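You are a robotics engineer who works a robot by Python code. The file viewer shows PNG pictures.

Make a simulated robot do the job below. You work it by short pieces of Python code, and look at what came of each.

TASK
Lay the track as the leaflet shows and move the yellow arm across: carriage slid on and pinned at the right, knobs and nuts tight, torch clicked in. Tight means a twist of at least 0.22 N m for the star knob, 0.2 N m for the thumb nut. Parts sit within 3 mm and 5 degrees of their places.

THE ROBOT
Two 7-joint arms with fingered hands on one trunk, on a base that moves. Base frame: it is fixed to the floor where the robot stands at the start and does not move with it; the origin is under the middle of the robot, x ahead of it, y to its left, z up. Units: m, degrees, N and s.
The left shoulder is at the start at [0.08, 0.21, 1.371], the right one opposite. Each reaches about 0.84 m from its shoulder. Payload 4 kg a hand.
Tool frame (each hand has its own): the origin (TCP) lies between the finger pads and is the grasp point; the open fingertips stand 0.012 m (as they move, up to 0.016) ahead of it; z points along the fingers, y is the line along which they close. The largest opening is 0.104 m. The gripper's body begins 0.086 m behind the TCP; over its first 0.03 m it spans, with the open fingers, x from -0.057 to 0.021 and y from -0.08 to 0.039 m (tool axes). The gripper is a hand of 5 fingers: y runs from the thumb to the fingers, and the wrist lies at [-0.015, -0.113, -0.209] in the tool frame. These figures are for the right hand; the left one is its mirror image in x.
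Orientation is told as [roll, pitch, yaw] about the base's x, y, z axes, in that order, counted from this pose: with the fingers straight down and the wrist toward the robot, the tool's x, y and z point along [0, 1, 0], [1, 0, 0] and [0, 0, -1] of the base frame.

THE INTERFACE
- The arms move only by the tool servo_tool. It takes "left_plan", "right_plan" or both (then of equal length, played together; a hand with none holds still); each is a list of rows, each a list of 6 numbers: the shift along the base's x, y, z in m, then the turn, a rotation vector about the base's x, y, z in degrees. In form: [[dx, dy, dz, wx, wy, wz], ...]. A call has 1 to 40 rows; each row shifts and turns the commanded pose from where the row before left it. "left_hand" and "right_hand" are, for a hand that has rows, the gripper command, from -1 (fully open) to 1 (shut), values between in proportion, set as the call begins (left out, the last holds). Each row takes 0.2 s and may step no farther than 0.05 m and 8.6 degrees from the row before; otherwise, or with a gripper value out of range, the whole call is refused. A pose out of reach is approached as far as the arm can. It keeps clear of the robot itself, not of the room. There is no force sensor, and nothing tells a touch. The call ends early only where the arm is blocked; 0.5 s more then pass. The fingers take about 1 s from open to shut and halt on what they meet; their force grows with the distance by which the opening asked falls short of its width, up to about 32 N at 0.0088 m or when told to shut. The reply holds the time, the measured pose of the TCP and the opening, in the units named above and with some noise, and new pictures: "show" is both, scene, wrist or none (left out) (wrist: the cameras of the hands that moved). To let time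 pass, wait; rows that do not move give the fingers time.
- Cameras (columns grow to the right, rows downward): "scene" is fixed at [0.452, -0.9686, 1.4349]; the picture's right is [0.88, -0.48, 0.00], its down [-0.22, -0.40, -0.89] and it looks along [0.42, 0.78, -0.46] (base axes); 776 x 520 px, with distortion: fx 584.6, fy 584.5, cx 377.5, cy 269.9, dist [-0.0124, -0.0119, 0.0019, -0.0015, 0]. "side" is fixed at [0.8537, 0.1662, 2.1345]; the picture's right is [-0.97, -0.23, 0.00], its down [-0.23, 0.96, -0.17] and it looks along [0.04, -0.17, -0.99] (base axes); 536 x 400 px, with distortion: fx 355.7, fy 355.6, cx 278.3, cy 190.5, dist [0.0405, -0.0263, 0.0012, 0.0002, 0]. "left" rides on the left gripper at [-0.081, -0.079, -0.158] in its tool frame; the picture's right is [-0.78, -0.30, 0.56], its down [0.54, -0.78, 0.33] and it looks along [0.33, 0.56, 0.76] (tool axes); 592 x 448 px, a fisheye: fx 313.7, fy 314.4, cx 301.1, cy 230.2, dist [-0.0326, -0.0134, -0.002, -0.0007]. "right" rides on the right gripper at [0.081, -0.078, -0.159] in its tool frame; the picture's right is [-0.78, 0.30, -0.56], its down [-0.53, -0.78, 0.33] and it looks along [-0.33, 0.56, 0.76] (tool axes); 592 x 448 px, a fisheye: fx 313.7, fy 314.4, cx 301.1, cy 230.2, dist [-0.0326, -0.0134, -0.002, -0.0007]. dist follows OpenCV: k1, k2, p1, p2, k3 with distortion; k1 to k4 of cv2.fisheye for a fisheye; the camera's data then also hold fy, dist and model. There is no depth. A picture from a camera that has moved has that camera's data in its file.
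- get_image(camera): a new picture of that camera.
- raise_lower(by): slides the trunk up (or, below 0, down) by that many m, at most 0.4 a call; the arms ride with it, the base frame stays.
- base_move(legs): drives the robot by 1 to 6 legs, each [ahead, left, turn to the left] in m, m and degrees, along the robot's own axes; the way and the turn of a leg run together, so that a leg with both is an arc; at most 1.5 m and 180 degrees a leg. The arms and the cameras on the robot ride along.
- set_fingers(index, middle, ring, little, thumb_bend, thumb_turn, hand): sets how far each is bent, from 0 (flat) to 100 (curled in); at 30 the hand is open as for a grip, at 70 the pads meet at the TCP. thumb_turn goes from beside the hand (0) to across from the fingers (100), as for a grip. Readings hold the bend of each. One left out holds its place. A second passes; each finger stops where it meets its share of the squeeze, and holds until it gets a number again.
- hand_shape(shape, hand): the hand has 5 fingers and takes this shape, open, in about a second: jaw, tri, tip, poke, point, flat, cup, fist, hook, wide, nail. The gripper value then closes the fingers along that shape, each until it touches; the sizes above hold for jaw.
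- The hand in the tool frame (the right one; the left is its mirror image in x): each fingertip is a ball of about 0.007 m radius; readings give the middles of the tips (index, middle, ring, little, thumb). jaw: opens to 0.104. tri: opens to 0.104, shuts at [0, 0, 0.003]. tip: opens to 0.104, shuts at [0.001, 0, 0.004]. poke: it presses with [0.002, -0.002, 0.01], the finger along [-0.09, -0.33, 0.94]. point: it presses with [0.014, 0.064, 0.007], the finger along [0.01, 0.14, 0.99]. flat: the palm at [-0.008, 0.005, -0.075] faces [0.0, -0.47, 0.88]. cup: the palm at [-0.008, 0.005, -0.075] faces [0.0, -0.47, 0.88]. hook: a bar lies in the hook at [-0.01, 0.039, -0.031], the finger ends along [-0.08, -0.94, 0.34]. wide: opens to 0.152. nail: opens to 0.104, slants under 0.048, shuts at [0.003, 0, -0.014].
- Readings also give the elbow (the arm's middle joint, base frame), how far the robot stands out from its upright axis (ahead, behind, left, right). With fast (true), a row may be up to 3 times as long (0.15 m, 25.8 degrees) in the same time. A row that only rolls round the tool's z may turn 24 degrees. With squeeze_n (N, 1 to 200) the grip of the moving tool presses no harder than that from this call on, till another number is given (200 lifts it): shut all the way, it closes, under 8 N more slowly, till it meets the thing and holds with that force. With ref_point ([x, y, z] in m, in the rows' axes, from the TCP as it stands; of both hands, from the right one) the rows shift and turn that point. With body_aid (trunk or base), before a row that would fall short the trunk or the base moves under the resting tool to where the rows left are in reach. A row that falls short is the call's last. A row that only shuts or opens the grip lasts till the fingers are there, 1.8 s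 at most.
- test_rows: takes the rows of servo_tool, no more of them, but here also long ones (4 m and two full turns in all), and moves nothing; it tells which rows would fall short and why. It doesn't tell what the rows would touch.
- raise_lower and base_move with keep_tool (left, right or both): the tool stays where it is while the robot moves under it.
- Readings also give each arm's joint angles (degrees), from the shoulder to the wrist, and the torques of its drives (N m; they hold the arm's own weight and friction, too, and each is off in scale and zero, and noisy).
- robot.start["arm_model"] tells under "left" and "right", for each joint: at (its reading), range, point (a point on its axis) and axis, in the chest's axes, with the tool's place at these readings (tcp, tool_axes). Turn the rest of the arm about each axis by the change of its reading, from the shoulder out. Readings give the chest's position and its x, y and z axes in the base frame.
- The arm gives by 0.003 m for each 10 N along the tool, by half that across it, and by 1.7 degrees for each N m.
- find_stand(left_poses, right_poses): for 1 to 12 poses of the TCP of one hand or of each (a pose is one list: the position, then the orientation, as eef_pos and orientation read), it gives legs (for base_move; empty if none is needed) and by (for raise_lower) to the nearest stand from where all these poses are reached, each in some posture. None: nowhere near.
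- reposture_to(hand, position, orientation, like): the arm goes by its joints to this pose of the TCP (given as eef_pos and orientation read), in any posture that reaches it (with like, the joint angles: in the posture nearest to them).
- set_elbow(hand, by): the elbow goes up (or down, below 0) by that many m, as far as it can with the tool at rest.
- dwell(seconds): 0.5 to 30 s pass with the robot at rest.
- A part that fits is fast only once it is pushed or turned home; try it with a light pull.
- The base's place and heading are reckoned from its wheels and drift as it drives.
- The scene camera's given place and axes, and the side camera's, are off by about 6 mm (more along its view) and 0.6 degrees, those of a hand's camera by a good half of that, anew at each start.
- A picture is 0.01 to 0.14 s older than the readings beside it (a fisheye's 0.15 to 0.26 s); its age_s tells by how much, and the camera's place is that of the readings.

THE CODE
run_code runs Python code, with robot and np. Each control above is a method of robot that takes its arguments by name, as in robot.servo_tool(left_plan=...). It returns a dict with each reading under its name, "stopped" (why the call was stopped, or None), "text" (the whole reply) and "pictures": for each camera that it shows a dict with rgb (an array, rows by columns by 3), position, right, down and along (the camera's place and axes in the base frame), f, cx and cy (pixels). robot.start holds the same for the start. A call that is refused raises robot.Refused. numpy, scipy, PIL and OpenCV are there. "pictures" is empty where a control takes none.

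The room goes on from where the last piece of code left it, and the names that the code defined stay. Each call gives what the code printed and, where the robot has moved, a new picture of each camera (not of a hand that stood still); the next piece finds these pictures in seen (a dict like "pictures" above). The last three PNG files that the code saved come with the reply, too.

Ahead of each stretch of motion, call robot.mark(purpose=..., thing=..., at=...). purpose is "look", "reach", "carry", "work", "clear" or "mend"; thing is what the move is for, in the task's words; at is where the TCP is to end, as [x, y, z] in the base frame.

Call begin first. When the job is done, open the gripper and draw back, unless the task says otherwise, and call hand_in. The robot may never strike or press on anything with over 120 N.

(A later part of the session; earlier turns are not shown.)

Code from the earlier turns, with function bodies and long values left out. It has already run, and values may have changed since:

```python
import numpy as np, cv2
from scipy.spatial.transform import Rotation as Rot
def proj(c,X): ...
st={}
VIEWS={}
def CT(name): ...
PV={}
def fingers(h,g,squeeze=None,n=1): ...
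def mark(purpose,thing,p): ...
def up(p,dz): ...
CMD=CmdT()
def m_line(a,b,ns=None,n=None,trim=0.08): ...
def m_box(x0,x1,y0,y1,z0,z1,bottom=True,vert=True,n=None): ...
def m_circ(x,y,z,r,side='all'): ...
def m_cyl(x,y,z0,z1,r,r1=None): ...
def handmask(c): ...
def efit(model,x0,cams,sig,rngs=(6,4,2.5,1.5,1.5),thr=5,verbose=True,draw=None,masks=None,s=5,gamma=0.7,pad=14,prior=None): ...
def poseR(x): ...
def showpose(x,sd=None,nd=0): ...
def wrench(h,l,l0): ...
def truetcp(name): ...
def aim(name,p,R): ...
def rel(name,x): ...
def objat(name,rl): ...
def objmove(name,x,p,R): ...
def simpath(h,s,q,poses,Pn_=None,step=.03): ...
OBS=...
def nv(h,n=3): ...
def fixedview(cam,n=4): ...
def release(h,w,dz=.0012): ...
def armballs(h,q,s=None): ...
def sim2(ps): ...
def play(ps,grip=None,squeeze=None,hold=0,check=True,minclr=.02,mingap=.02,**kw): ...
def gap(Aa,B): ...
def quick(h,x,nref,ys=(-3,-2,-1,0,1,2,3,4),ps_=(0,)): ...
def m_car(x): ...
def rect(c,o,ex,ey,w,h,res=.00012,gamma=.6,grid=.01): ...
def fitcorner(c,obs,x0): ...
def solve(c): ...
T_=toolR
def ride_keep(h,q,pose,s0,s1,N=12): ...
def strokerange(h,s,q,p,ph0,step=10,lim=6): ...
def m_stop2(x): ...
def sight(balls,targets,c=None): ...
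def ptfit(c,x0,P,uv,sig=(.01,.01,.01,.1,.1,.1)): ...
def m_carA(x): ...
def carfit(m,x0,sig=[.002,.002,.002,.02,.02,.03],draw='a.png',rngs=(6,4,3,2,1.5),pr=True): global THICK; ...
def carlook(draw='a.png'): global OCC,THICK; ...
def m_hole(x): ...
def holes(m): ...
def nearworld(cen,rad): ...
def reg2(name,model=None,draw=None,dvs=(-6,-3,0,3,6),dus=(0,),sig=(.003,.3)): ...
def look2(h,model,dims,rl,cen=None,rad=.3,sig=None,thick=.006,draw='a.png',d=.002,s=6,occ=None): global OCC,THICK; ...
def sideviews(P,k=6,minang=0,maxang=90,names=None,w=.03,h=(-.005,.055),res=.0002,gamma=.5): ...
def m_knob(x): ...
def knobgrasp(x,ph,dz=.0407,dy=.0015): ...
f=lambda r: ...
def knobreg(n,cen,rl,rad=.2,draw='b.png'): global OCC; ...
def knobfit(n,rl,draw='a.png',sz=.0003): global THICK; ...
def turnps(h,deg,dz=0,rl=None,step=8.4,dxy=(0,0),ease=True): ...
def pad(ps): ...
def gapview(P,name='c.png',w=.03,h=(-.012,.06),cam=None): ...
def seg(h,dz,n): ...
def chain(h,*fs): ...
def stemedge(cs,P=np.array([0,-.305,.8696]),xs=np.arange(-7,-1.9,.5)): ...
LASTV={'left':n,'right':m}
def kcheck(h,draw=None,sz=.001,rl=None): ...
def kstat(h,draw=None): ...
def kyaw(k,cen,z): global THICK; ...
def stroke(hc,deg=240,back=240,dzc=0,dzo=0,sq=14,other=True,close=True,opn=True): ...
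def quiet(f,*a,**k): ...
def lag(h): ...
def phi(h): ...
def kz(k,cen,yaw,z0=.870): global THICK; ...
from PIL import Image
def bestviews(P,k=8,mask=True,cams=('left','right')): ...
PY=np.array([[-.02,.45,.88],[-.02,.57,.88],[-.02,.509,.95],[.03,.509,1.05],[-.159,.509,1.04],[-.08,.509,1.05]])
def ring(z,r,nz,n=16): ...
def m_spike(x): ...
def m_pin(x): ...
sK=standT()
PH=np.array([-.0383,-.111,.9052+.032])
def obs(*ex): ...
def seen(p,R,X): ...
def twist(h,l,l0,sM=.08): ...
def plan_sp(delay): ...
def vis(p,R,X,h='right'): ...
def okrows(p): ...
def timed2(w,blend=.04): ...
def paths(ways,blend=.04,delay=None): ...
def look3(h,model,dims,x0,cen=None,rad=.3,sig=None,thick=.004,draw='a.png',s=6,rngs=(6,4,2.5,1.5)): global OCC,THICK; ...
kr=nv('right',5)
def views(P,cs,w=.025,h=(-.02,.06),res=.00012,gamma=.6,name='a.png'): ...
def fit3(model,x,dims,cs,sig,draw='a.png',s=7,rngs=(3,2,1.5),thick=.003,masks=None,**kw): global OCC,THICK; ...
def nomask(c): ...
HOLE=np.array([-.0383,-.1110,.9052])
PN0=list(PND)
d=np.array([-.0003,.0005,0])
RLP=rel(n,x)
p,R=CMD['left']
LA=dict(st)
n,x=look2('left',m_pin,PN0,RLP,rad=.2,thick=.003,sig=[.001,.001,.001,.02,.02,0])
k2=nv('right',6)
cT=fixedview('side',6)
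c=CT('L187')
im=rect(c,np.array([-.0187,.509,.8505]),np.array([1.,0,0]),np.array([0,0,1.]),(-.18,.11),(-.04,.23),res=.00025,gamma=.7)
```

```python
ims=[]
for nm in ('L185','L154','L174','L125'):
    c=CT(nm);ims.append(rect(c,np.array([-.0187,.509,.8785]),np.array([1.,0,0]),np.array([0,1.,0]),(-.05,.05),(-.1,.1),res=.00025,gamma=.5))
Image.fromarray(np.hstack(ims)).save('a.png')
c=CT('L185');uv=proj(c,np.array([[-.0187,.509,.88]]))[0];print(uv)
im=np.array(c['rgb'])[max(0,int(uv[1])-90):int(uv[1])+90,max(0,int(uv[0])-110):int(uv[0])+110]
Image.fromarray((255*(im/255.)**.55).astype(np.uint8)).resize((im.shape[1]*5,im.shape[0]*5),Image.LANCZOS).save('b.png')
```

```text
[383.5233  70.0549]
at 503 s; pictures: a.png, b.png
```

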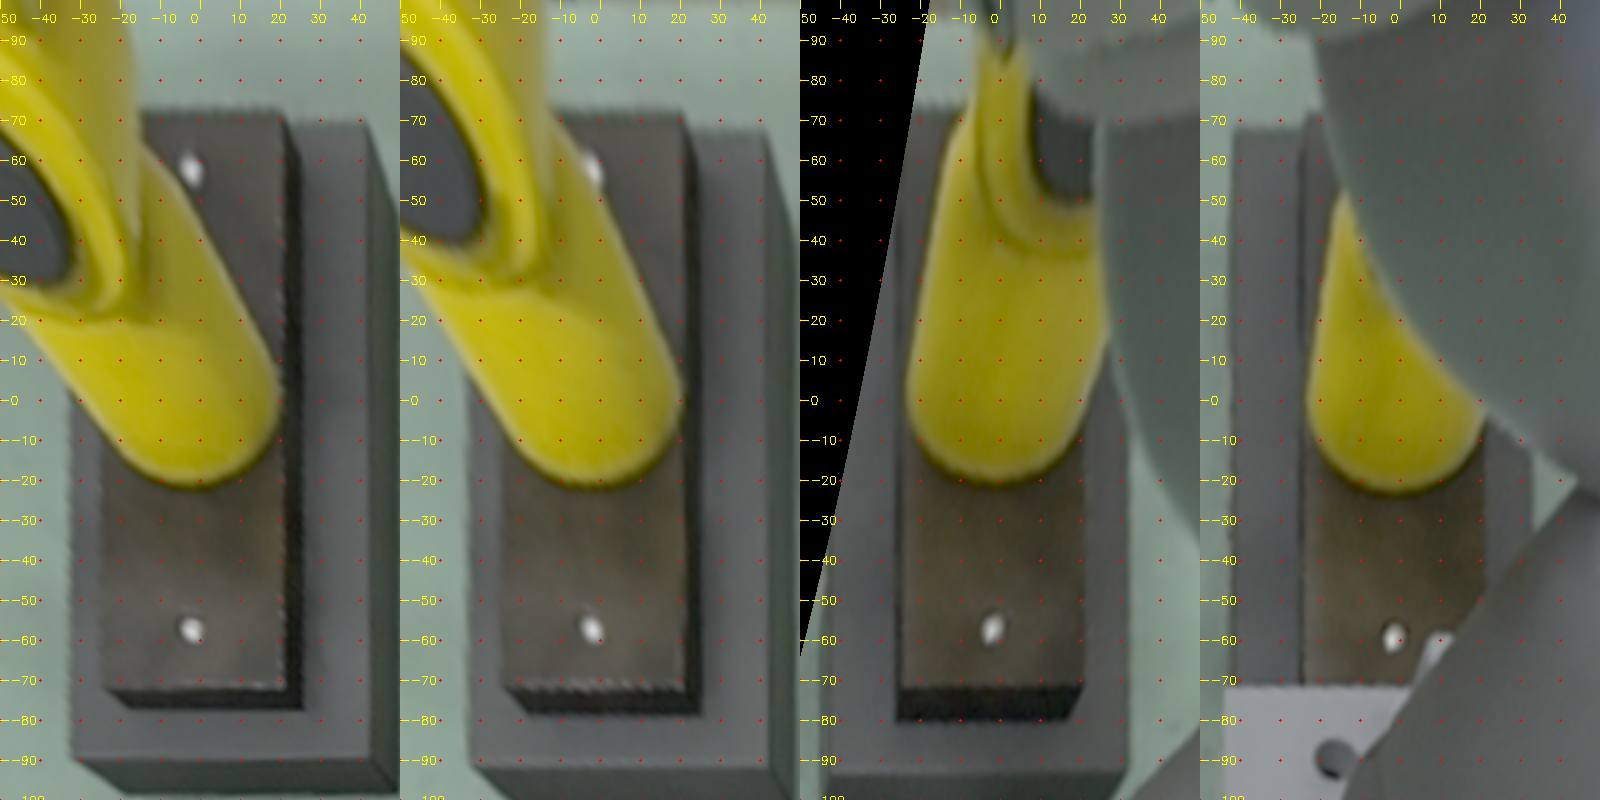

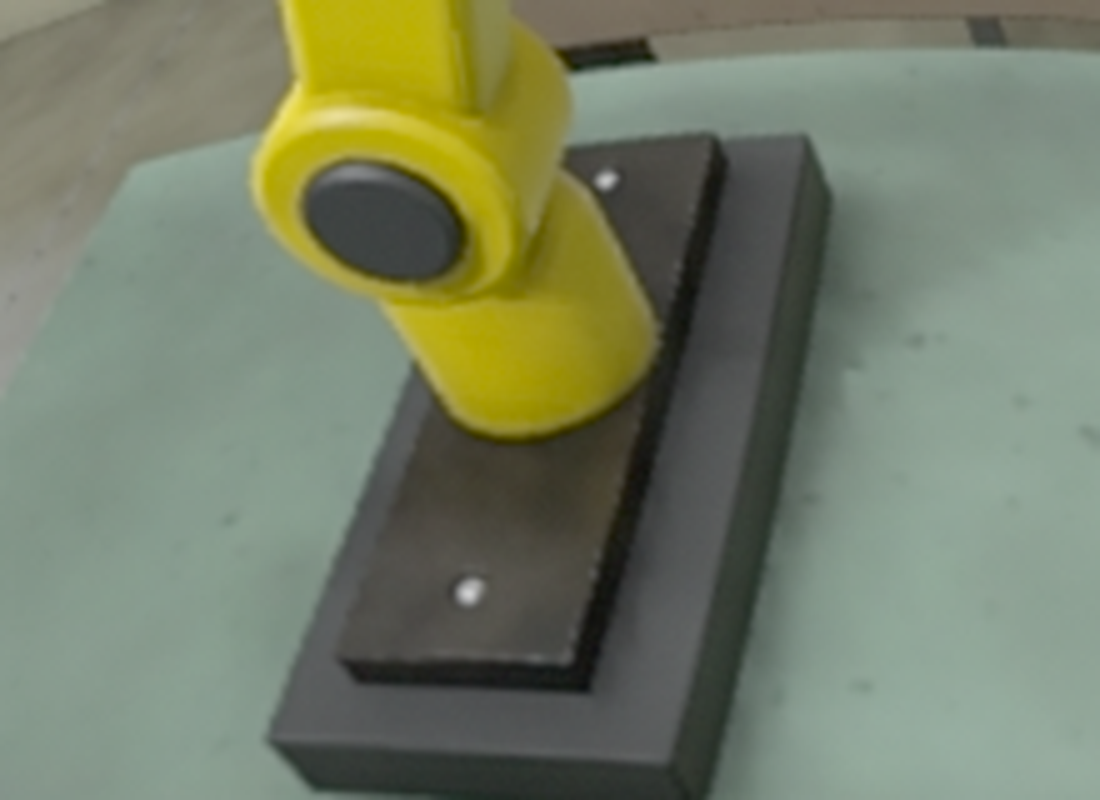

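```python
def vring(cx,cz,y,r,n=20,both=False):
    t=np.linspace(0,2*np.pi,n+1);k=1/np.cos(np.pi/n)**.5;P=np.c_[cx+k*r*np.cos(t),np.full(n+1,y),cz+k*r*np.sin(t)];ny=np.array([0,np.sign(y),0.])
    return [m_line(P[i],P[i+1],[ny,ny],n=2,trim=.25) for i in range(n)]
def m_yel(x):
    hx,hy,t,rc,zs,ys,ks,ue,ze,ye,ke,ur,zr0,zr1,rr,um,hm=x[6:23]
    E=m_box(-hx,hx,-hy,hy,0,t)+m_circ(0,.058,t,.0038)+m_circ(0,-.058,t,.0038)+m_cyl(0,0,t+.002,.038,rc)+ring(t,rc,-1,24)
    for s in(1,-1): E+=vring(0,zs,s*ys,ks)+vring(ue,ze,s*ye,ke)
    E+=m_cyl(ur,0,zr0+.001,zr1-.001,rr)+ring2(ur,zr0,rr,-1)+ring2(ur,zr1,rr,1)+m_box(ue+.022,um,-hm,hm,ze-hm,ze+hm)
    B=[(-hx,hx,-hy,hy,0,t),(-.0155,.0155,-.0155,.0155,t,.05),(-.021,.021,-.007,.007,t,.05),(-.007,.007,-.021,.021,t,.05),(-.016,.016,-.021,.021,zs-.016,zs+.016),(-.022,.022,-.021,.021,zs-.007,zs+.007),
       (ue-.014,ue+.014,-.019,.019,ze-.014,ze+.014),(ue-.02,ue+.02,-.019,.019,ze-.006,ze+.006),(-.125,ue,-.012,.012,.153,.173),(ue+.022,um,-hm,hm,ze-hm,ze+hm),(ur-.012,ur+.012,-.012,.012,zr0+.001,zr1-.001)]
    B+=[(ue*k-.011,ue*k+.011,-.014,.014,zs+(ze-zs)*k-.008,zs+(ze-zs)*k+.008) for k in np.linspace(.2,.85,6)]
    return x[:3],poseR(x),E,B
def ring2(cx,z,r,nz,n=20):
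    t=np.linspace(0,2*np.pi,n+1);k=1/np.cos(np.pi/n)**.5;P=np.c_[cx+k*r*np.cos(t),k*r*np.sin(t),np.full(n+1,z)];E=[]
    for i in range(n):
        nr=((P[i]+P[i+1])/2-[cx,0,z]);nr/=np.linalg.norm(nr);E.append(m_line(P[i],P[i+1],[np.array([0,0,float(nz)]),nr],n=2,trim=.25))
    return E
YD=[.0225,.072,.008,.022,.064,.025,.013,.046,.166,.022,.011,-.140,.148,.172,.017,.091,.014]
cs=[CT(k) for k in ('L172','L187','L185','L174')]+[cT]
THICK=.006;OCC=[]
xy,sd=efit(m_yel,np.r_[-.020,.509,.8705,0,0,0,YD],cs,[.003,.003,.001,0,0,.01]+[.001,.001,.001,.001,.002,.002,.001,.002,.002,.002,.001,.002,.002,.002,.001,.002,.001],rngs=(5,3,2,1.5),thr=3,masks=[handmask(c) for c in cs[:4]]+[nomask(cT)],draw='a.png',s=3,cadj=(.0015,.2))
print((xy[:3]*1000).round(1),np.degrees(xy[5]).round(2),(xy[6:]*1000).round(1))
```

```text
n 1105 of 1173 mad 0.18 inl 0.86
[-19.9 511.2 869.8] 0.0 [  22.7   73.     9.4   22.1   63.3   21.8   14.1   44.3  168.2   21.    10.4 -138.9  150.4  172.8   16.1   92.5   12.4]
at 503 s; pictures: a.png
```

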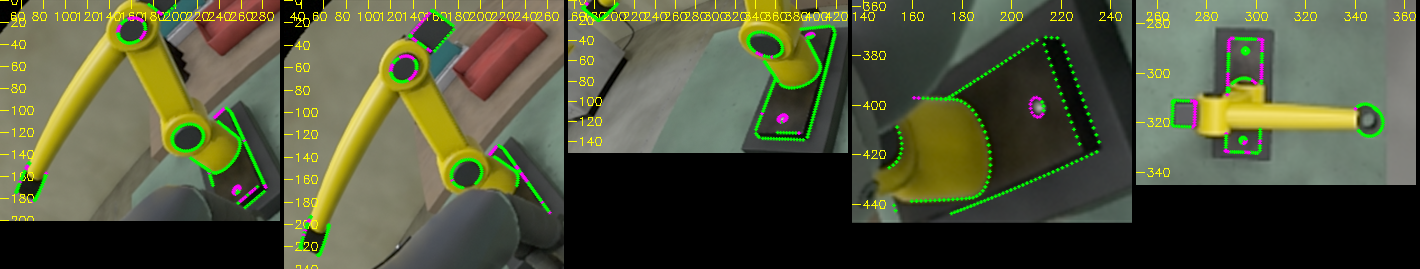

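```python
YD=list(xy[6:]);XY0=xy[:6].copy()
GL=np.array([-.004,0,.1655]);Y0=XY0[:3];Y1=np.array([.0002,-.1706,.921])
Ru=lambda a:Rot.from_euler('x',a,degrees=True).as_matrix();Rv=lambda a:Rot.from_euler('y',a,degrees=True).as_matrix()
def RG(ph,roll,pitch): return Ru(roll)@Rv(pitch)@T_(ph)
ql=np.array(st['left_joint angles']);pl,Rl=CMD['left'];qrr=np.array(st['right_joint angles']);BR=armballs('right',qrr,sK)
Pn=obs('yellow');res=[]
for ph in (-90,90):
  for roll in (-30,-15,0,15,30):
    for pitch in (0,-15,-30,-45):
        R=RG(ph,roll,pitch)
        q,r0=simpath('left',sK,ql.copy(),[(pl,Rl),(up(pl,.06),Rl),(Y0+GL+[0,0,.07],R),(Y0+GL,R)],Pn,step=.05)
        if r0['err']>1: continue
        q1=q.copy();q,r1=simpath('left',sK,q,[(Y0+GL,R),(Y0+GL+[0,0,.1],R),(Y1+GL+[0,0,.05],R),(Y1+GL,R)],Pn,step=.05)
        if r1['err']>1: continue
        w=R@[.015,-.113,-.209]
        print(ph,roll,pitch,f(r0),f(r1),'q4',round(q1[3]),round(q[3]),'gap',round(gap(armballs('left',q,sK),BR),3),'wrist',w.round(2))
```

```text
-90 -15 -45 (108, 268, 5, 7, 0.8) (157, 274, 13, 7, 0.1) q4 2 93 gap 0.24 wrist [-0.14  0.15  0.12]
-90 0 -15 (108, 286, 11, 6, 0.1) (198, 370, 9, 6, 0.0) q4 5 74 gap 0.22 wrist [-0.04  0.11  0.21]
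-90 0 -30 (108, 286, 18, 6, 0.1) (185, 351, 16, 6, 0.1) q4 28 85 gap 0.225 wrist [-0.09  0.11  0.19]
-90 0 -45 (108, 282, 14, 7, 0.1) (169, 315, 19, 1, 0.1) q4 36 91 gap 0.231 wrist [-0.14  0.11  0.16]
-90 15 0 (108, 286, 12, 6, 0.1) (205, 368, 9, 6, 0.1) q4 18 50 gap 0.2 wrist [0.01 0.06 0.23]
-90 15 -15 (108, 286, 19, 6, 0.1) (195, 371, 16, 6, 0.1) q4 40 66 gap 0.202 wrist [-0.04  0.06  0.23]
-90 15 -30 (108, 286, 26, 6, 0.0) (181, 361, 24, 6, 0.0) q4 51 78 gap 0.208 wrist [-0.09  0.06  0.21]
-90 15 -45 (108, 286, 19, 1, 0.0) (165, 336, 18, 1, 0.1) q4 55 86 gap 0.214 wrist [-0.14  0.07  0.18]
-90 30 0 (108, 286, 17, 6, 0.0) (199, 351, 11, 6, 0.0) q4 42 34 gap 0.185 wrist [ 0.01 -0.01  0.24]
-90 30 -15 (108, 286, 24, 6, 0.0) (189, 359, 20, 6, 0.0) q4 58 53 gap 0.187 wrist [-0.04 -0.01  0.23]
-90 30 -30 (108, 286, 26, 1, 0.0) (175, 359, 26, 1, 0.0) q4 66 67 gap 0.194 wrist [-0.09  0.    0.22]
-90 30 -45 (108, 286, 17, 1, 0.0) (159, 338, 17, 1, 0.0) q4 69 77 gap 0.192 wrist [-0.14  0.02  0.19]
90 -30 0 (108, 245, 9, 6, 0.1) (178, 356, 0, 6, 0.1) q4 48 48 gap 0.248 wrist [-0.02  0.01  0.24]
90 -30 -15 (108, 209, 15, 6, 0.1) (162, 333, 0, 6, 0.0) q4 63 61 gap 0.231 wrist [-0.07  0.    0.23]
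90 -30 -30 (108, 163, 23, 6, 0.1) (145, 283, 0, 6, 0.1) q4 73 68 gap 0.186 wrist [-0.12 -0.01  0.21]
90 -30 -45 (108, 112, 21, 1, 0.1) (126, 228, 0, 6, 0.1) q4 81 69 gap 0.151 wrist [-0.16 -0.03  0.18]
90 -15 0 (108, 224, 10, 6, 0.1) (184, 339, 0, 6, 0.1) q4 62 28 gap 0.202 wrist [-0.02 -0.06  0.23]
90 -15 -15 (108, 179, 18, 6, 0.1) (169, 320, 0, 6, 0.1) q4 74 45 gap 0.198 wrist [-0.07 -0.06  0.22]
90 -15 -30 (108, 119, 28, 1, 0.1) (151, 185, 0, 6, 0.1) q4 83 53 gap 0.157 wrist [-0.12 -0.06  0.2 ]
90 -15 -45 (108, 71, 11, 1, 0.1) (131, 210, 0, 6, 0.1) q4 87 56 gap 0.128 wrist [-0.16 -0.07  0.16]
90 0 -15 (108, 135, 22, 6, 0.1) (168, 187, 0, 6, 0.1) q4 81 19 gap 0.119 wrist [-0.07 -0.11  0.2 ]
90 0 -30 (108, 66, 14, 1, 0.1) (155, 182, 0, 6, 0.1) q4 88 34 gap 0.132 wrist [-0.12 -0.11  0.17]
90 0 -45 (108, 46, 0, 1, 0.1) (135, 194, 0, 6, 0.1) q4 90 40 gap 0.113 wrist [-0.16 -0.11  0.14]
90 15 -45 (108, 28, 0, 1, 0.1) (137, 153, 0, 6, 0.1) q4 90 18 gap 0.11 wrist [-0.16 -0.14  0.1 ]
at 503 s; pictures: none, as the robot has not moved
```

```python
RY=RG(-90,17,-28);GL=np.array([-.003,0,.1665])+Ru(17)@np.array([0,0,-.0023])
mark('clear','green pin',up(PH,.05))
release('left',.055,dz=.003)
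OBS['pin']=np.array([[-.0383,-.1107,.915,.008],[-.0383,-.1107,.933,.012]])
YG=Y0+GL;mark('reach','yellow arm',YG)
p,R=CMD['left'];OFFL=np.array([.001,-.0014,.004]);zt=RY[:,2]
Rm=Rot.from_matrix(R)*Rot.from_rotvec(.6*(Rot.from_matrix(R).inv()*Rot.from_matrix(RY)).as_rotvec())
ps=paths({'left':[(up(p,.045),R,.12),(np.array([-.035,.25,1.09]),Rm.as_matrix(),.235),(YG-zt*.07-OFFL+[0,-.02,0],RY,.235),(YG-zt*.03-OFFL,RY,.08)]},blend=.04)
sim2(ps);print(np.round([q[0] for q in ps['left']],3))
```

```text
sim: min clr 0.029 at row 17 elbow [-0.39  0.43  1.24] | min margin 23 at 14 [  84.   61.  -65.   72.   83.  -88. -122.] | max err 0.0001 | end [  79.   62.  -64.   59.   83.  -85. -132.] [-0.39  0.43  1.24]
 rows 18 arm gap 0.27 at 14 (np.int64(0), np.int64(0)) end 0.27
[[-0.042 -0.109  0.933]
 [-0.042 -0.109  0.948]
 [-0.042 -0.104  0.974]
 [-0.041 -0.066  0.991]
 [-0.04  -0.022  1.005]
 [-0.039  0.022  1.019]
 [-0.039  0.066  1.033]
 [-0.038  0.111  1.047]
 [-0.037  0.155  1.06 ]
 [-0.036  0.199  1.074]
 [-0.036  0.244  1.086]
 [-0.039  0.29   1.09 ]
 [-0.043  0.336  1.09 ]
 [-0.048  0.382  1.09 ]
 [-0.052  0.428  1.089]
 [-0.054  0.469  1.086]
 [-0.048  0.489  1.074]
 [-0.042  0.499  1.063]
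 [-0.038  0.506  1.055]]
at 504 s; pictures: scene, left, side
```

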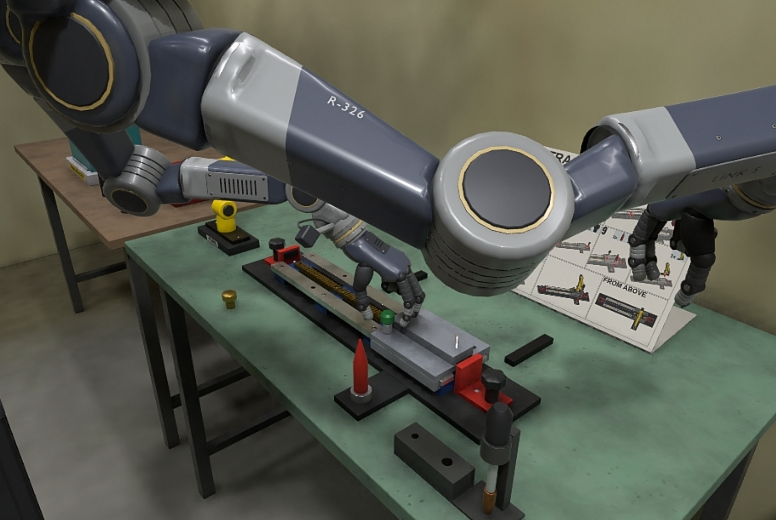

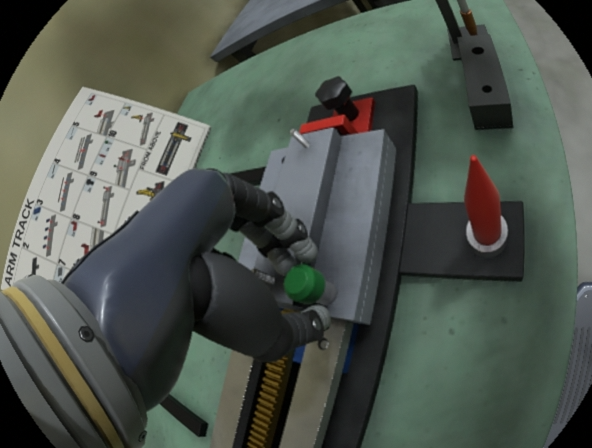

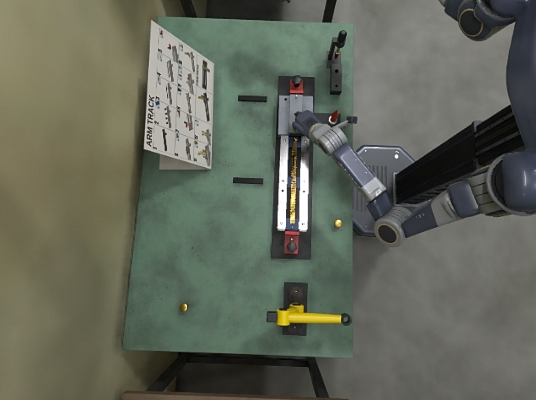

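```python
play(ps,hold=2,check=False)
def looky(x0,h='left',sig=(.004,.004,.003,.01,.01,.02),reg_=True,cen=(0,.3),rad=.3,rngs=(6,4,2.5,1.5),s=3,draw='a.png'):
    global OCC,THICK
    n=nv(h)
    if LASTV[h] in PV: PV[n]=np.r_[PV[LASTV[h]][:3],0,0,0]
    LASTV[h]=n;THICK=.006;OCC=[]
    if reg_:
        mo=m_yel(np.r_[x0[:6],YD]);OCC=[(mo[0],mo[1],[np.array(b)+np.tile([-.004,.004],3) for b in mo[3]])]
        reg2(n,nearworld(cen,rad),draw='b.png',dvs=(-4,0,4),dus=(-4,0,4));THICK=.006;OCC=[]
    x,sd=efit(m_yel,np.r_[x0[:6],YD],[CT(n)],list(sig)+[0]*17,rngs=rngs,thr=3,masks=[handmask(CT(n))],draw=draw,s=s);showpose(x[:6],sd)
    p,R=truetcp(n);print(' tcp',(p*1000).round(1),'tcp in arm frame',((poseR(x).T@(p-x[:3]))*1000).round(1));return n,x
n,x=looky(XY0,cen=(0,.2),rad=.25)
```

```text
left t 508.4 p [ -36.6  502.4 1059.5] err mm [ 1.4 -3.1  4. ] deg [-0.3  -0.19  0.34] w 0.0543 elbow [-0.4   0.43  1.24] q [79.4, 62.2, -65.0, 60.1, 84.2, -84.9, -130.2] cz 1.3838
n 768 of 833 mad 0.17 inl 0.94
L217 [ -36.1  506.7 1060.8] cmd [-1.9 -1.2 -5.3] [ 0.11  0.75 -0.15] cam [ 1.8 -6.  -1.3] [-0.22  0.48  0.2 ] read [-0.5 -4.4 -1.3] [-0.2   0.56  0.19]
n 142 of 161 mad 0.17 inl 0.8
pos [-20.67 511.2  870.91] rpy [ 0.11 -0.84  0.19] dims [] sd [0.22 0.16 0.44] [0.17 0.06 0.16]
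 tcp [ -36.1  506.7 1060.8] tcp in arm frame [-12.6  -4.1 190.1]
at 508 s; pictures: scene, left, side, b.png, a.png
```

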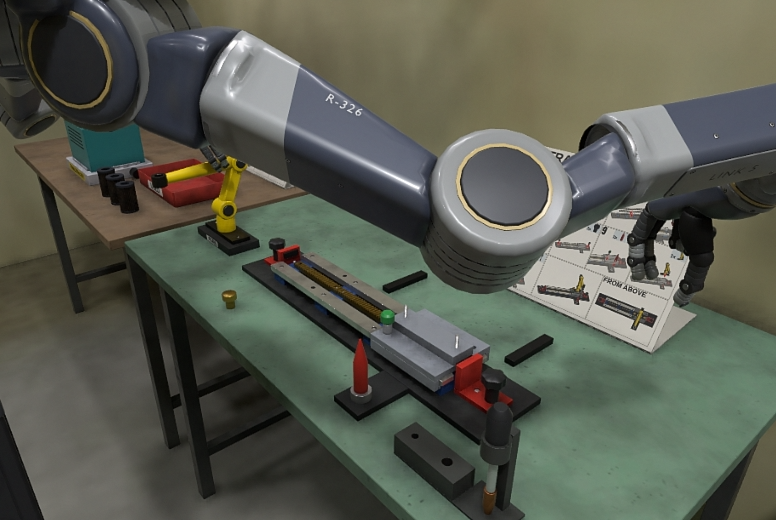

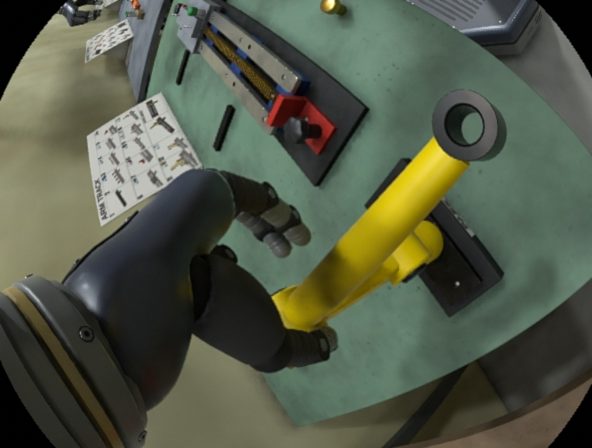

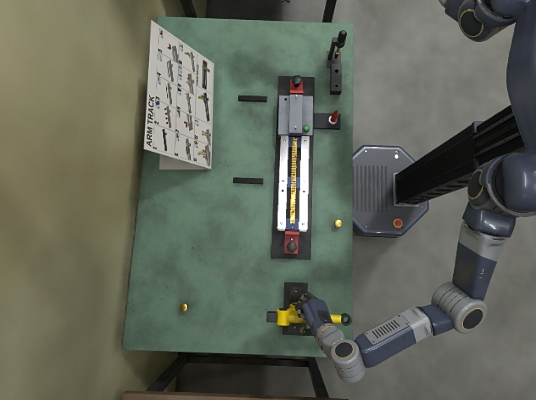

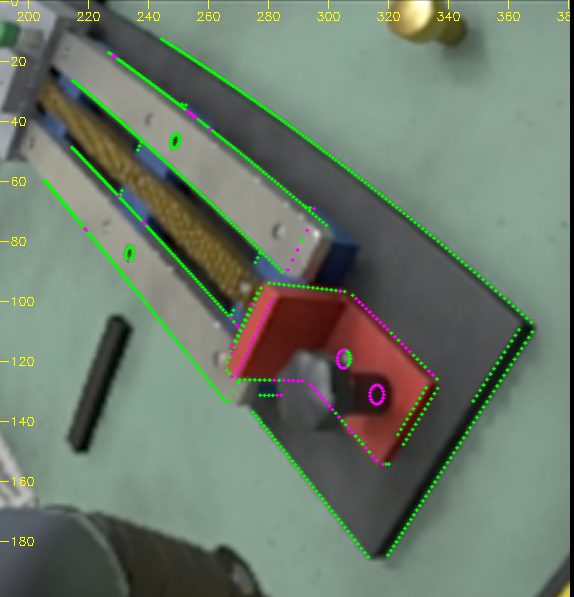

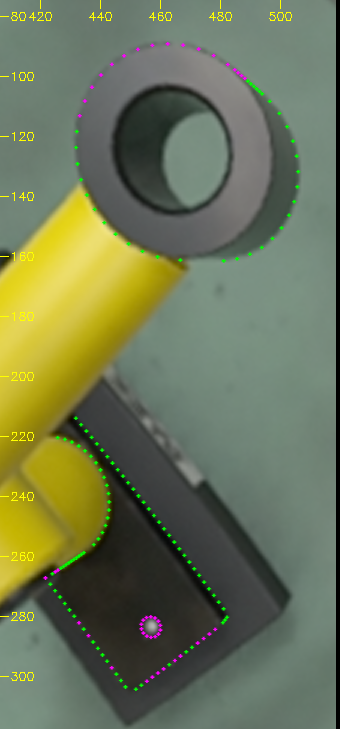

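```python
_m_yel=m_yel
def m_yel(x):
    m=_m_yel(x);return m[0],m[1],m[2]+m_circ(x[17],0,x[19],RIN),m[3]
RIN=.0093
cs=[CT(k) for k in (n,'L172','L187','L185','L174')]
THICK=.006;OCC=[]
xy,sd=efit(m_yel,np.r_[XY0,YD],cs,[.002,.002,.001,0,0,.005]+[.0005,.0005,.0005,.0005,.001,.001,.0005,.001,.001,.001,.0005,.002,.002,.002,.001,.001,.001],rngs=(4,3,2,1.5),thr=3,masks=[handmask(c) for c in cs],draw='a.png',s=3,cadj=(.0015,.2))
print((xy[:3]*1000).round(1),np.degrees(xy[5]).round(2),(xy[6:]*1000).round(1),(LASTADJ[0][:3]*1000).round(1),np.degrees(LASTADJ[0][3:]).round(2))
YD=list(xy[6:])
x,sd=efit(m_yel,np.r_[xy[:6],YD],[CT(n)],[.003,.003,.002,.003,.003,.01]+[0]*17,rngs=(3,2,1.5),thr=3,masks=[handmask(CT(n))],draw='b.png',s=3);showpose(x[:6],sd)
tg=x[:3]+poseR(x)@GL;p,R=aim(n,tg,RY);print(tg,p,CMD['left'][0])
```

```text
n 1107 of 1222 mad 0.17 inl 0.83
[-20.3 511.6 869.5] 0.01 [  22.8   73.1    9.5   22.1   63.3   21.7   14.2   44.3  168.6   20.7   10.5 -139.3  150.6  173.5   16.    92.6   12.3] [ 1.3  0.2 -1. ] [0.04 0.15 0.01]
n 145 of 205 mad 0.23 inl 0.72
pos [-21.08 511.17 871.4 ] rpy [-0.07 -0.16 -0.08] dims [] sd [0.25 0.16 0.46] [0.12 0.07 0.13]
[-0.0245  0.512   1.0357] [-0.0265  0.5108  1.0304] [-0.038   0.5055  1.0555]
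at 508 s; pictures: a.png, b.png
```

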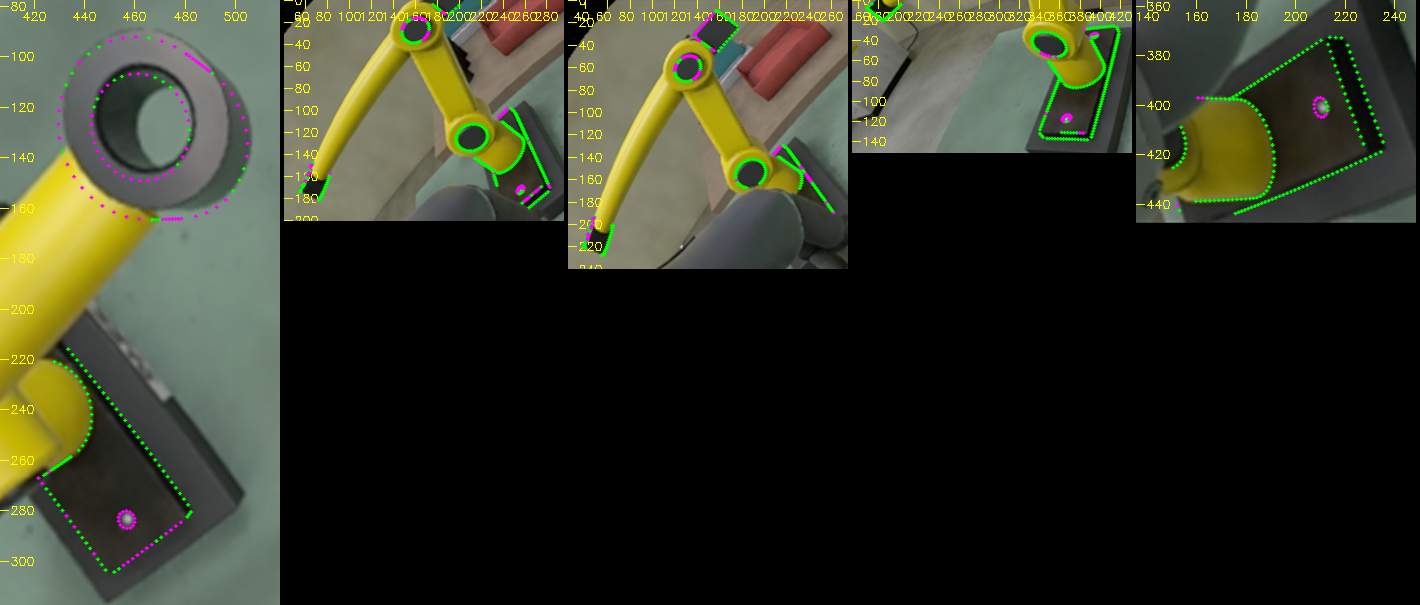

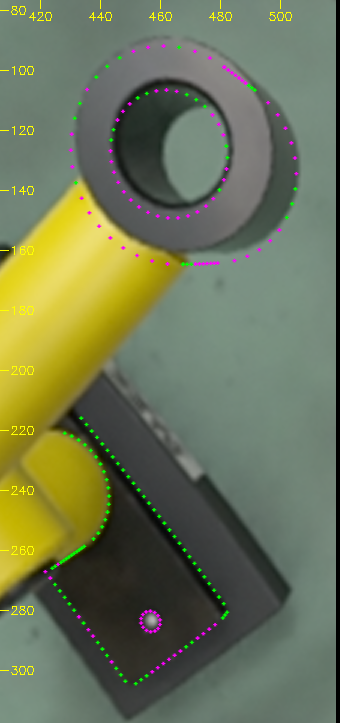

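```python
YD[11]=-.1405
play(paths({'left':[(p+[.001,0,0],R,.05)]}),hold=1,check=False)
LG0=dict(st)
fingers('left',1,squeeze=17)
robot.dwell(seconds=.5)
n,x=looky(x,cen=(0,.2),rad=.25,sig=(.002,.002,.001,.01,.01,.03),rngs=(5,3,2,1.5));print(st['left_joint torques'])
```

```text
left t 509.6 p [ -22.2  506.9 1033.1] err mm [ 3.2 -3.9  2.7] deg [-0.5  -0.27  0.59] w 0.0543 elbow [-0.38  0.43  1.23] q [75.2, 61.9, -64.7, 53.0, 83.6, -82.7, -133.6] cz 1.3838
left t 512.5 p [ -23.3  507.1 1032.3] err mm [ 2.1 -3.7  1.9] deg [-0.6  -0.08  0.55] w 0.0198 elbow [-0.38  0.43  1.23] q [75.6, 61.7, -64.8, 53.5, 83.5, -82.7, -133.4] cz 1.3833
[66.0, 63.0, 100.0, 100.0, 60.0, 100.0] [[-0.0089, 0.0123, 0.0042], [0.0084, 0.0176, 0.0027], [0.0248, -0.0062, -0.0653], [0.0355, -0.0059, -0.0699], [-0.0014, -0.0205, 0.0013]]
n 781 of 857 mad 0.19 inl 0.95
L218 [ -23.2  510.9 1034.3] cmd [-2.3 -0.1 -3.9] [ 0.38  0.71 -0.31] cam [-0.1 -4.3 -0.7] [-0.19  0.39  0.19] read [-0.1 -3.9 -2. ] [-0.23  0.63  0.24]
n 210 of 230 mad 0.22 inl 0.72
pos [-21.82 510.56 871.2 ] rpy [ 0.07 -0.35  0.14] dims [] sd [0.14 0.13 0.25] [0.13 0.05 0.13]
 tcp [ -23.2  510.9 1034.3] tcp in arm frame [ -0.4   0.6 163.1]
[0.97, 15.55, 5.1, 3.83, 1.08, 0.08, -0.09]
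at 513 s; pictures: scene, left, side, b.png, a.png
```

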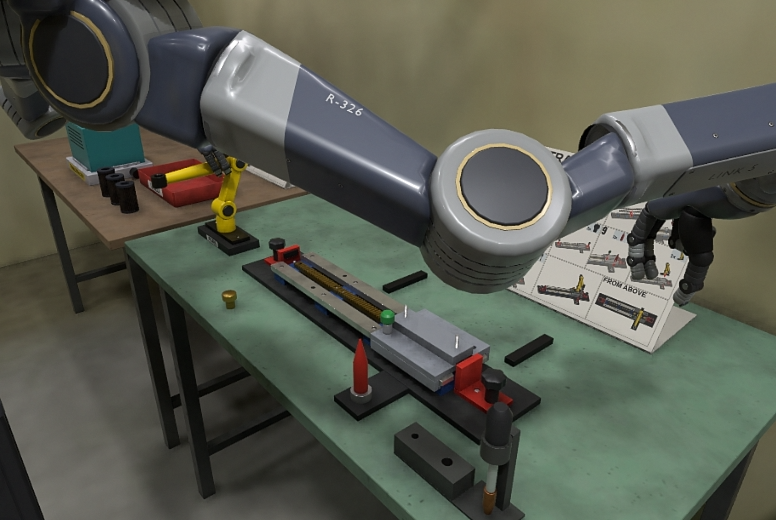

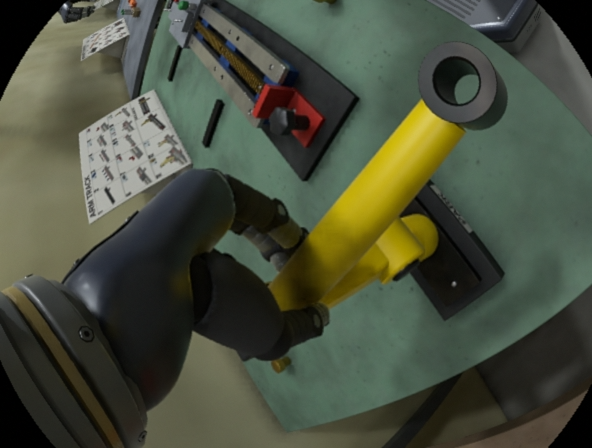

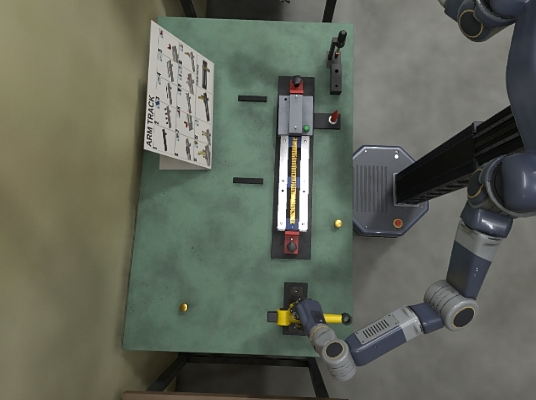

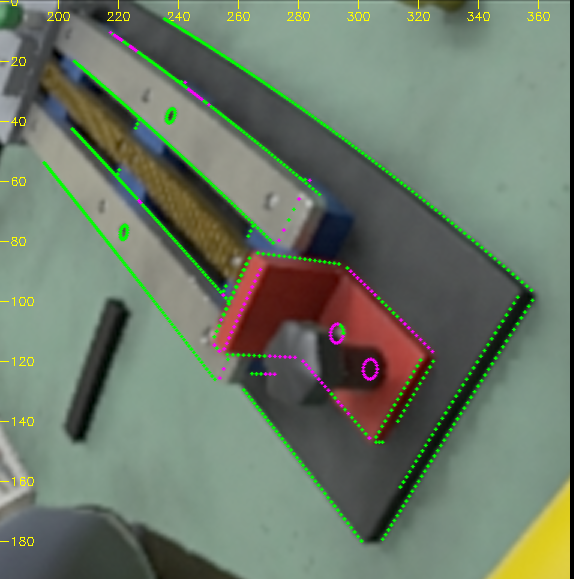

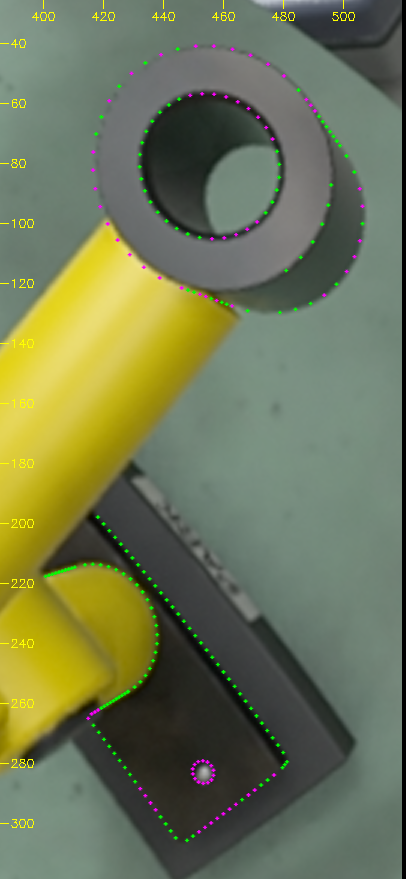

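```python
RLY=rel(n,x);p,R=CMD['left'];LA=dict(st)
mark('carry','yellow arm',Y1+GL)
play(paths({'left':[(up(p,.008),R,.015)]}),hold=2,check=False)
print('F,M',[w.round(2) for w in wrench('left',st,LA)[:2]],np.round(np.array(st['left_fingertips'])[[0,1,4]]*1000,1).tolist(),st['left_joint torques'])
def inhand(rl,**kw):
    k=nv('left');PV[k]=np.r_[PV[LASTV['left']][:3],0,0,0];x0=objat(k,rl);del VIEWS[k]
    n,x=looky(x0,**kw);r=rel(n,x);Rt=truetcp(n)[1]
    print(' slip (table axes) mm',(Rt@(r[0]-rl[0])*1000).round(1),'deg',(Rt@np.degrees(Rot.from_matrix(r[1]@rl[1].T).as_rotvec())).round(2));return n,x
n,x=inhand(RLY,cen=(0,.2),rad=.25,sig=(.003,.003,.003,.02,.02,.03))
```

```text
left t 514.8 p [ -24.   507.7 1042.3] err mm [ 1.4 -3.1  3.9] deg [-0.5  -0.27  0.49] w 0.0193 elbow [-0.39  0.43  1.24] q [75.9, 62.2, -64.3, 54.6, 83.6, -83.7, -132.5] cz 1.3833
F,M [array([-1.59, -0.61, -2.87]), array([ 0.03, -0.14, -0.05])] [[-8.9, 12.3, 4.2], [7.6, 16.3, 4.3], [-1.0, -19.1, 2.2]] [0.76, 17.17, 6.02, 4.42, 1.34, 0.5, -0.08]
n 767 of 853 mad 0.17 inl 0.94
L220 [ -23.6  510.7 1043.5] cmd [-1.8  0.1 -5.1] [ 0.32  0.77 -0.31] cam [ 0.3 -4.5 -1.2] [-0.16  0.46  0.22] read [-0.4 -3.  -1.2] [-0.18  0.49  0.18]
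n 216 of 234 mad 0.21 inl 0.82
pos [-22.39 512.1  880.01] rpy [ 0.76 -0.47  0.5 ] dims [] sd [0.13 0.12 0.22] [0.12 0.04 0.13]
 tcp [ -23.6  510.7 1043.5] tcp in arm frame [  0.1   0.8 163.5]
 slip (table axes) mm [-0.3  1.6 -0.4] deg [ 0.64 -0.06  0.36]
at 515 s; pictures: scene, left, side, b.png, a.png
```

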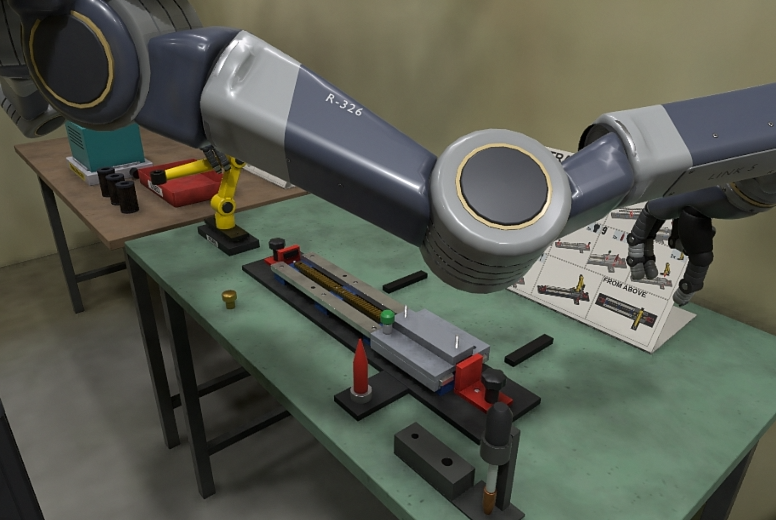

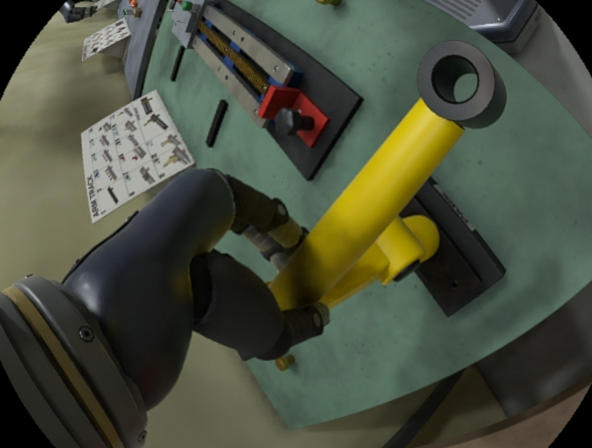

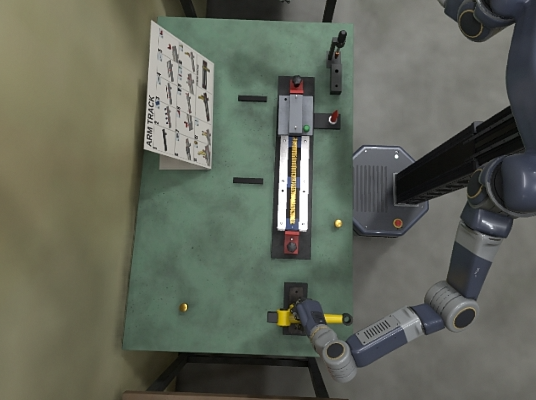

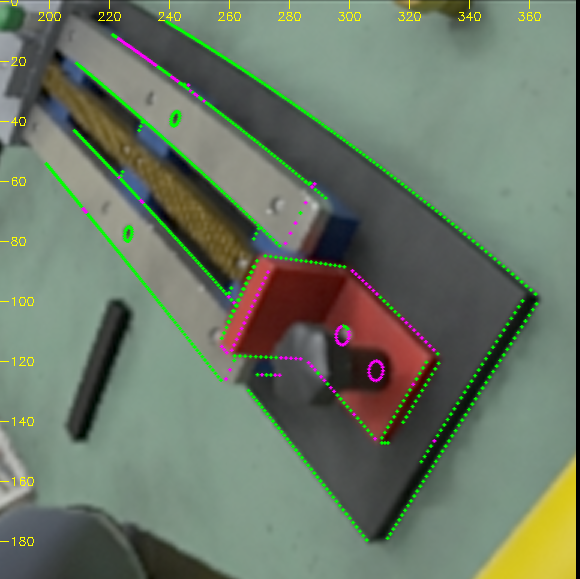

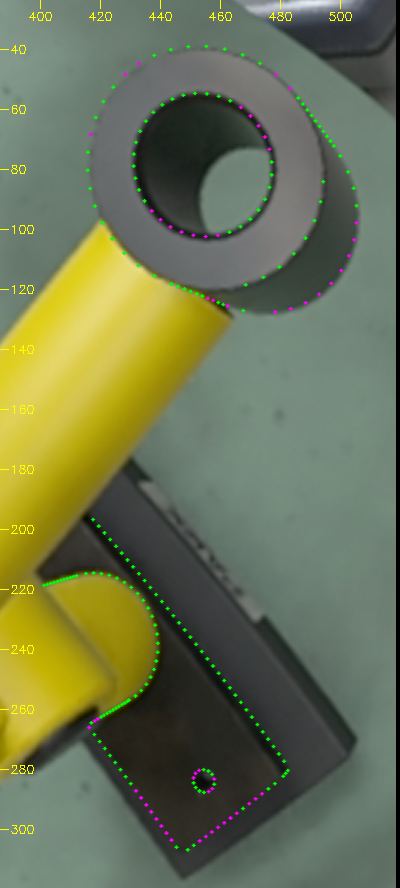

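```python
RLY=rel(n,x);p,R=CMD['left']
p1,R1_=objmove(n,x,np.r_[Y1[:2],.9525],np.eye(3))
ps=paths({'left':[(up(p,.025),R,.06),(p+[.005,-.07,.085],R,.15),(up(p1,.018)+[0,.05,0],R1_,.21),(up(p1,.012),R1_,.1),(p1,R1_,.04)]},blend=.03)
c,e,g=sim2(ps);print(np.round([q[0]-p+x[:3] for q in ps['left']],3))
```

```text
sim: min clr 0.021 at row 0 elbow [-0.38  0.43  1.24] | min margin 27 at 4 [  77.   65.  -64.   75.   84.  -88. -113.] | max err 0.0001 | end [ -4.  68. -72.  75.  50. -72. -29.] [-0.15  0.17  1.26]
 rows 22 arm gap 0.202 at 20 (np.int64(4), np.int64(7)) end 0.202
[[-0.022  0.512  0.88 ]
 [-0.022  0.512  0.891]
 [-0.022  0.508  0.907]
 [-0.021  0.487  0.926]
 [-0.019  0.465  0.946]
 [-0.017  0.436  0.962]
 [-0.016  0.396  0.965]
 [-0.014  0.354  0.966]
 [-0.013  0.312  0.966]
 [-0.012  0.27   0.967]
 [-0.01   0.228  0.967]
 [-0.009  0.186  0.968]
 [-0.007  0.144  0.968]
 [-0.006  0.102  0.968]
 [-0.004  0.06   0.969]
 [-0.003  0.018  0.969]
 [-0.002 -0.024  0.97 ]
 [-0.    -0.066  0.97 ]
 [ 0.001 -0.107  0.97 ]
 [ 0.001 -0.136  0.968]
 [ 0.002 -0.156  0.966]
 [ 0.002 -0.168  0.959]
 [ 0.002 -0.168  0.953]]
at 515 s; pictures: none, as the robot has not moved
```

```python
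play(ps,hold=3,check=False)
n,x=inhand(RLY,cen=(0,-.17),rad=.25,sig=(.003,.003,.003,.02,.02,.03))
print(np.round(np.array(st['left_fingertips'])[[0,1,4]]*1000,1).tolist())
```

```text
left t 520.7 p [   1.2 -172.5 1114.4] err mm [ 2.7 -2.8  3.5] deg [-0.14 -0.34  0.31] w 0.018 elbow [-0.15  0.17  1.27] q [-3.9, 68.4, -72.1, 76.2, 49.6, -72.3, -28.3] cz 1.3839
n 477 of 568 mad 0.1 inl 0.96
L222 [  -1.5 -172.9 1114.4] cmd [-0.1  3.2 -3.6] [-0.1  0.9 -0.1] cam [ 4.  -2.1 -1. ] [-0.36  0.43  0.1 ] read [ 2.7  0.4 -0. ] [-0.23  0.56  0.21]
n 110 of 222 mad 0.32 inl 0.65
pos [  -4.28 -170.99  948.83] rpy [-0.39  1.83  0.28] dims [] sd [0.24 0.16 0.46] [0.18 0.08 0.2 ]
 tcp [  -1.5 -172.9 1114.4] tcp in arm frame [ -2.5  -3.1 165.6]
 slip (table axes) mm [-3.1  1.5 -2.1] deg [-0.82  1.96  0.51]
[[-8.3, 12.3, 4.3], [8.8, 17.2, 4.3], [1.9, -19.8, 2.7]]
at 521 s; pictures: scene, left, side, b.png, a.png
```

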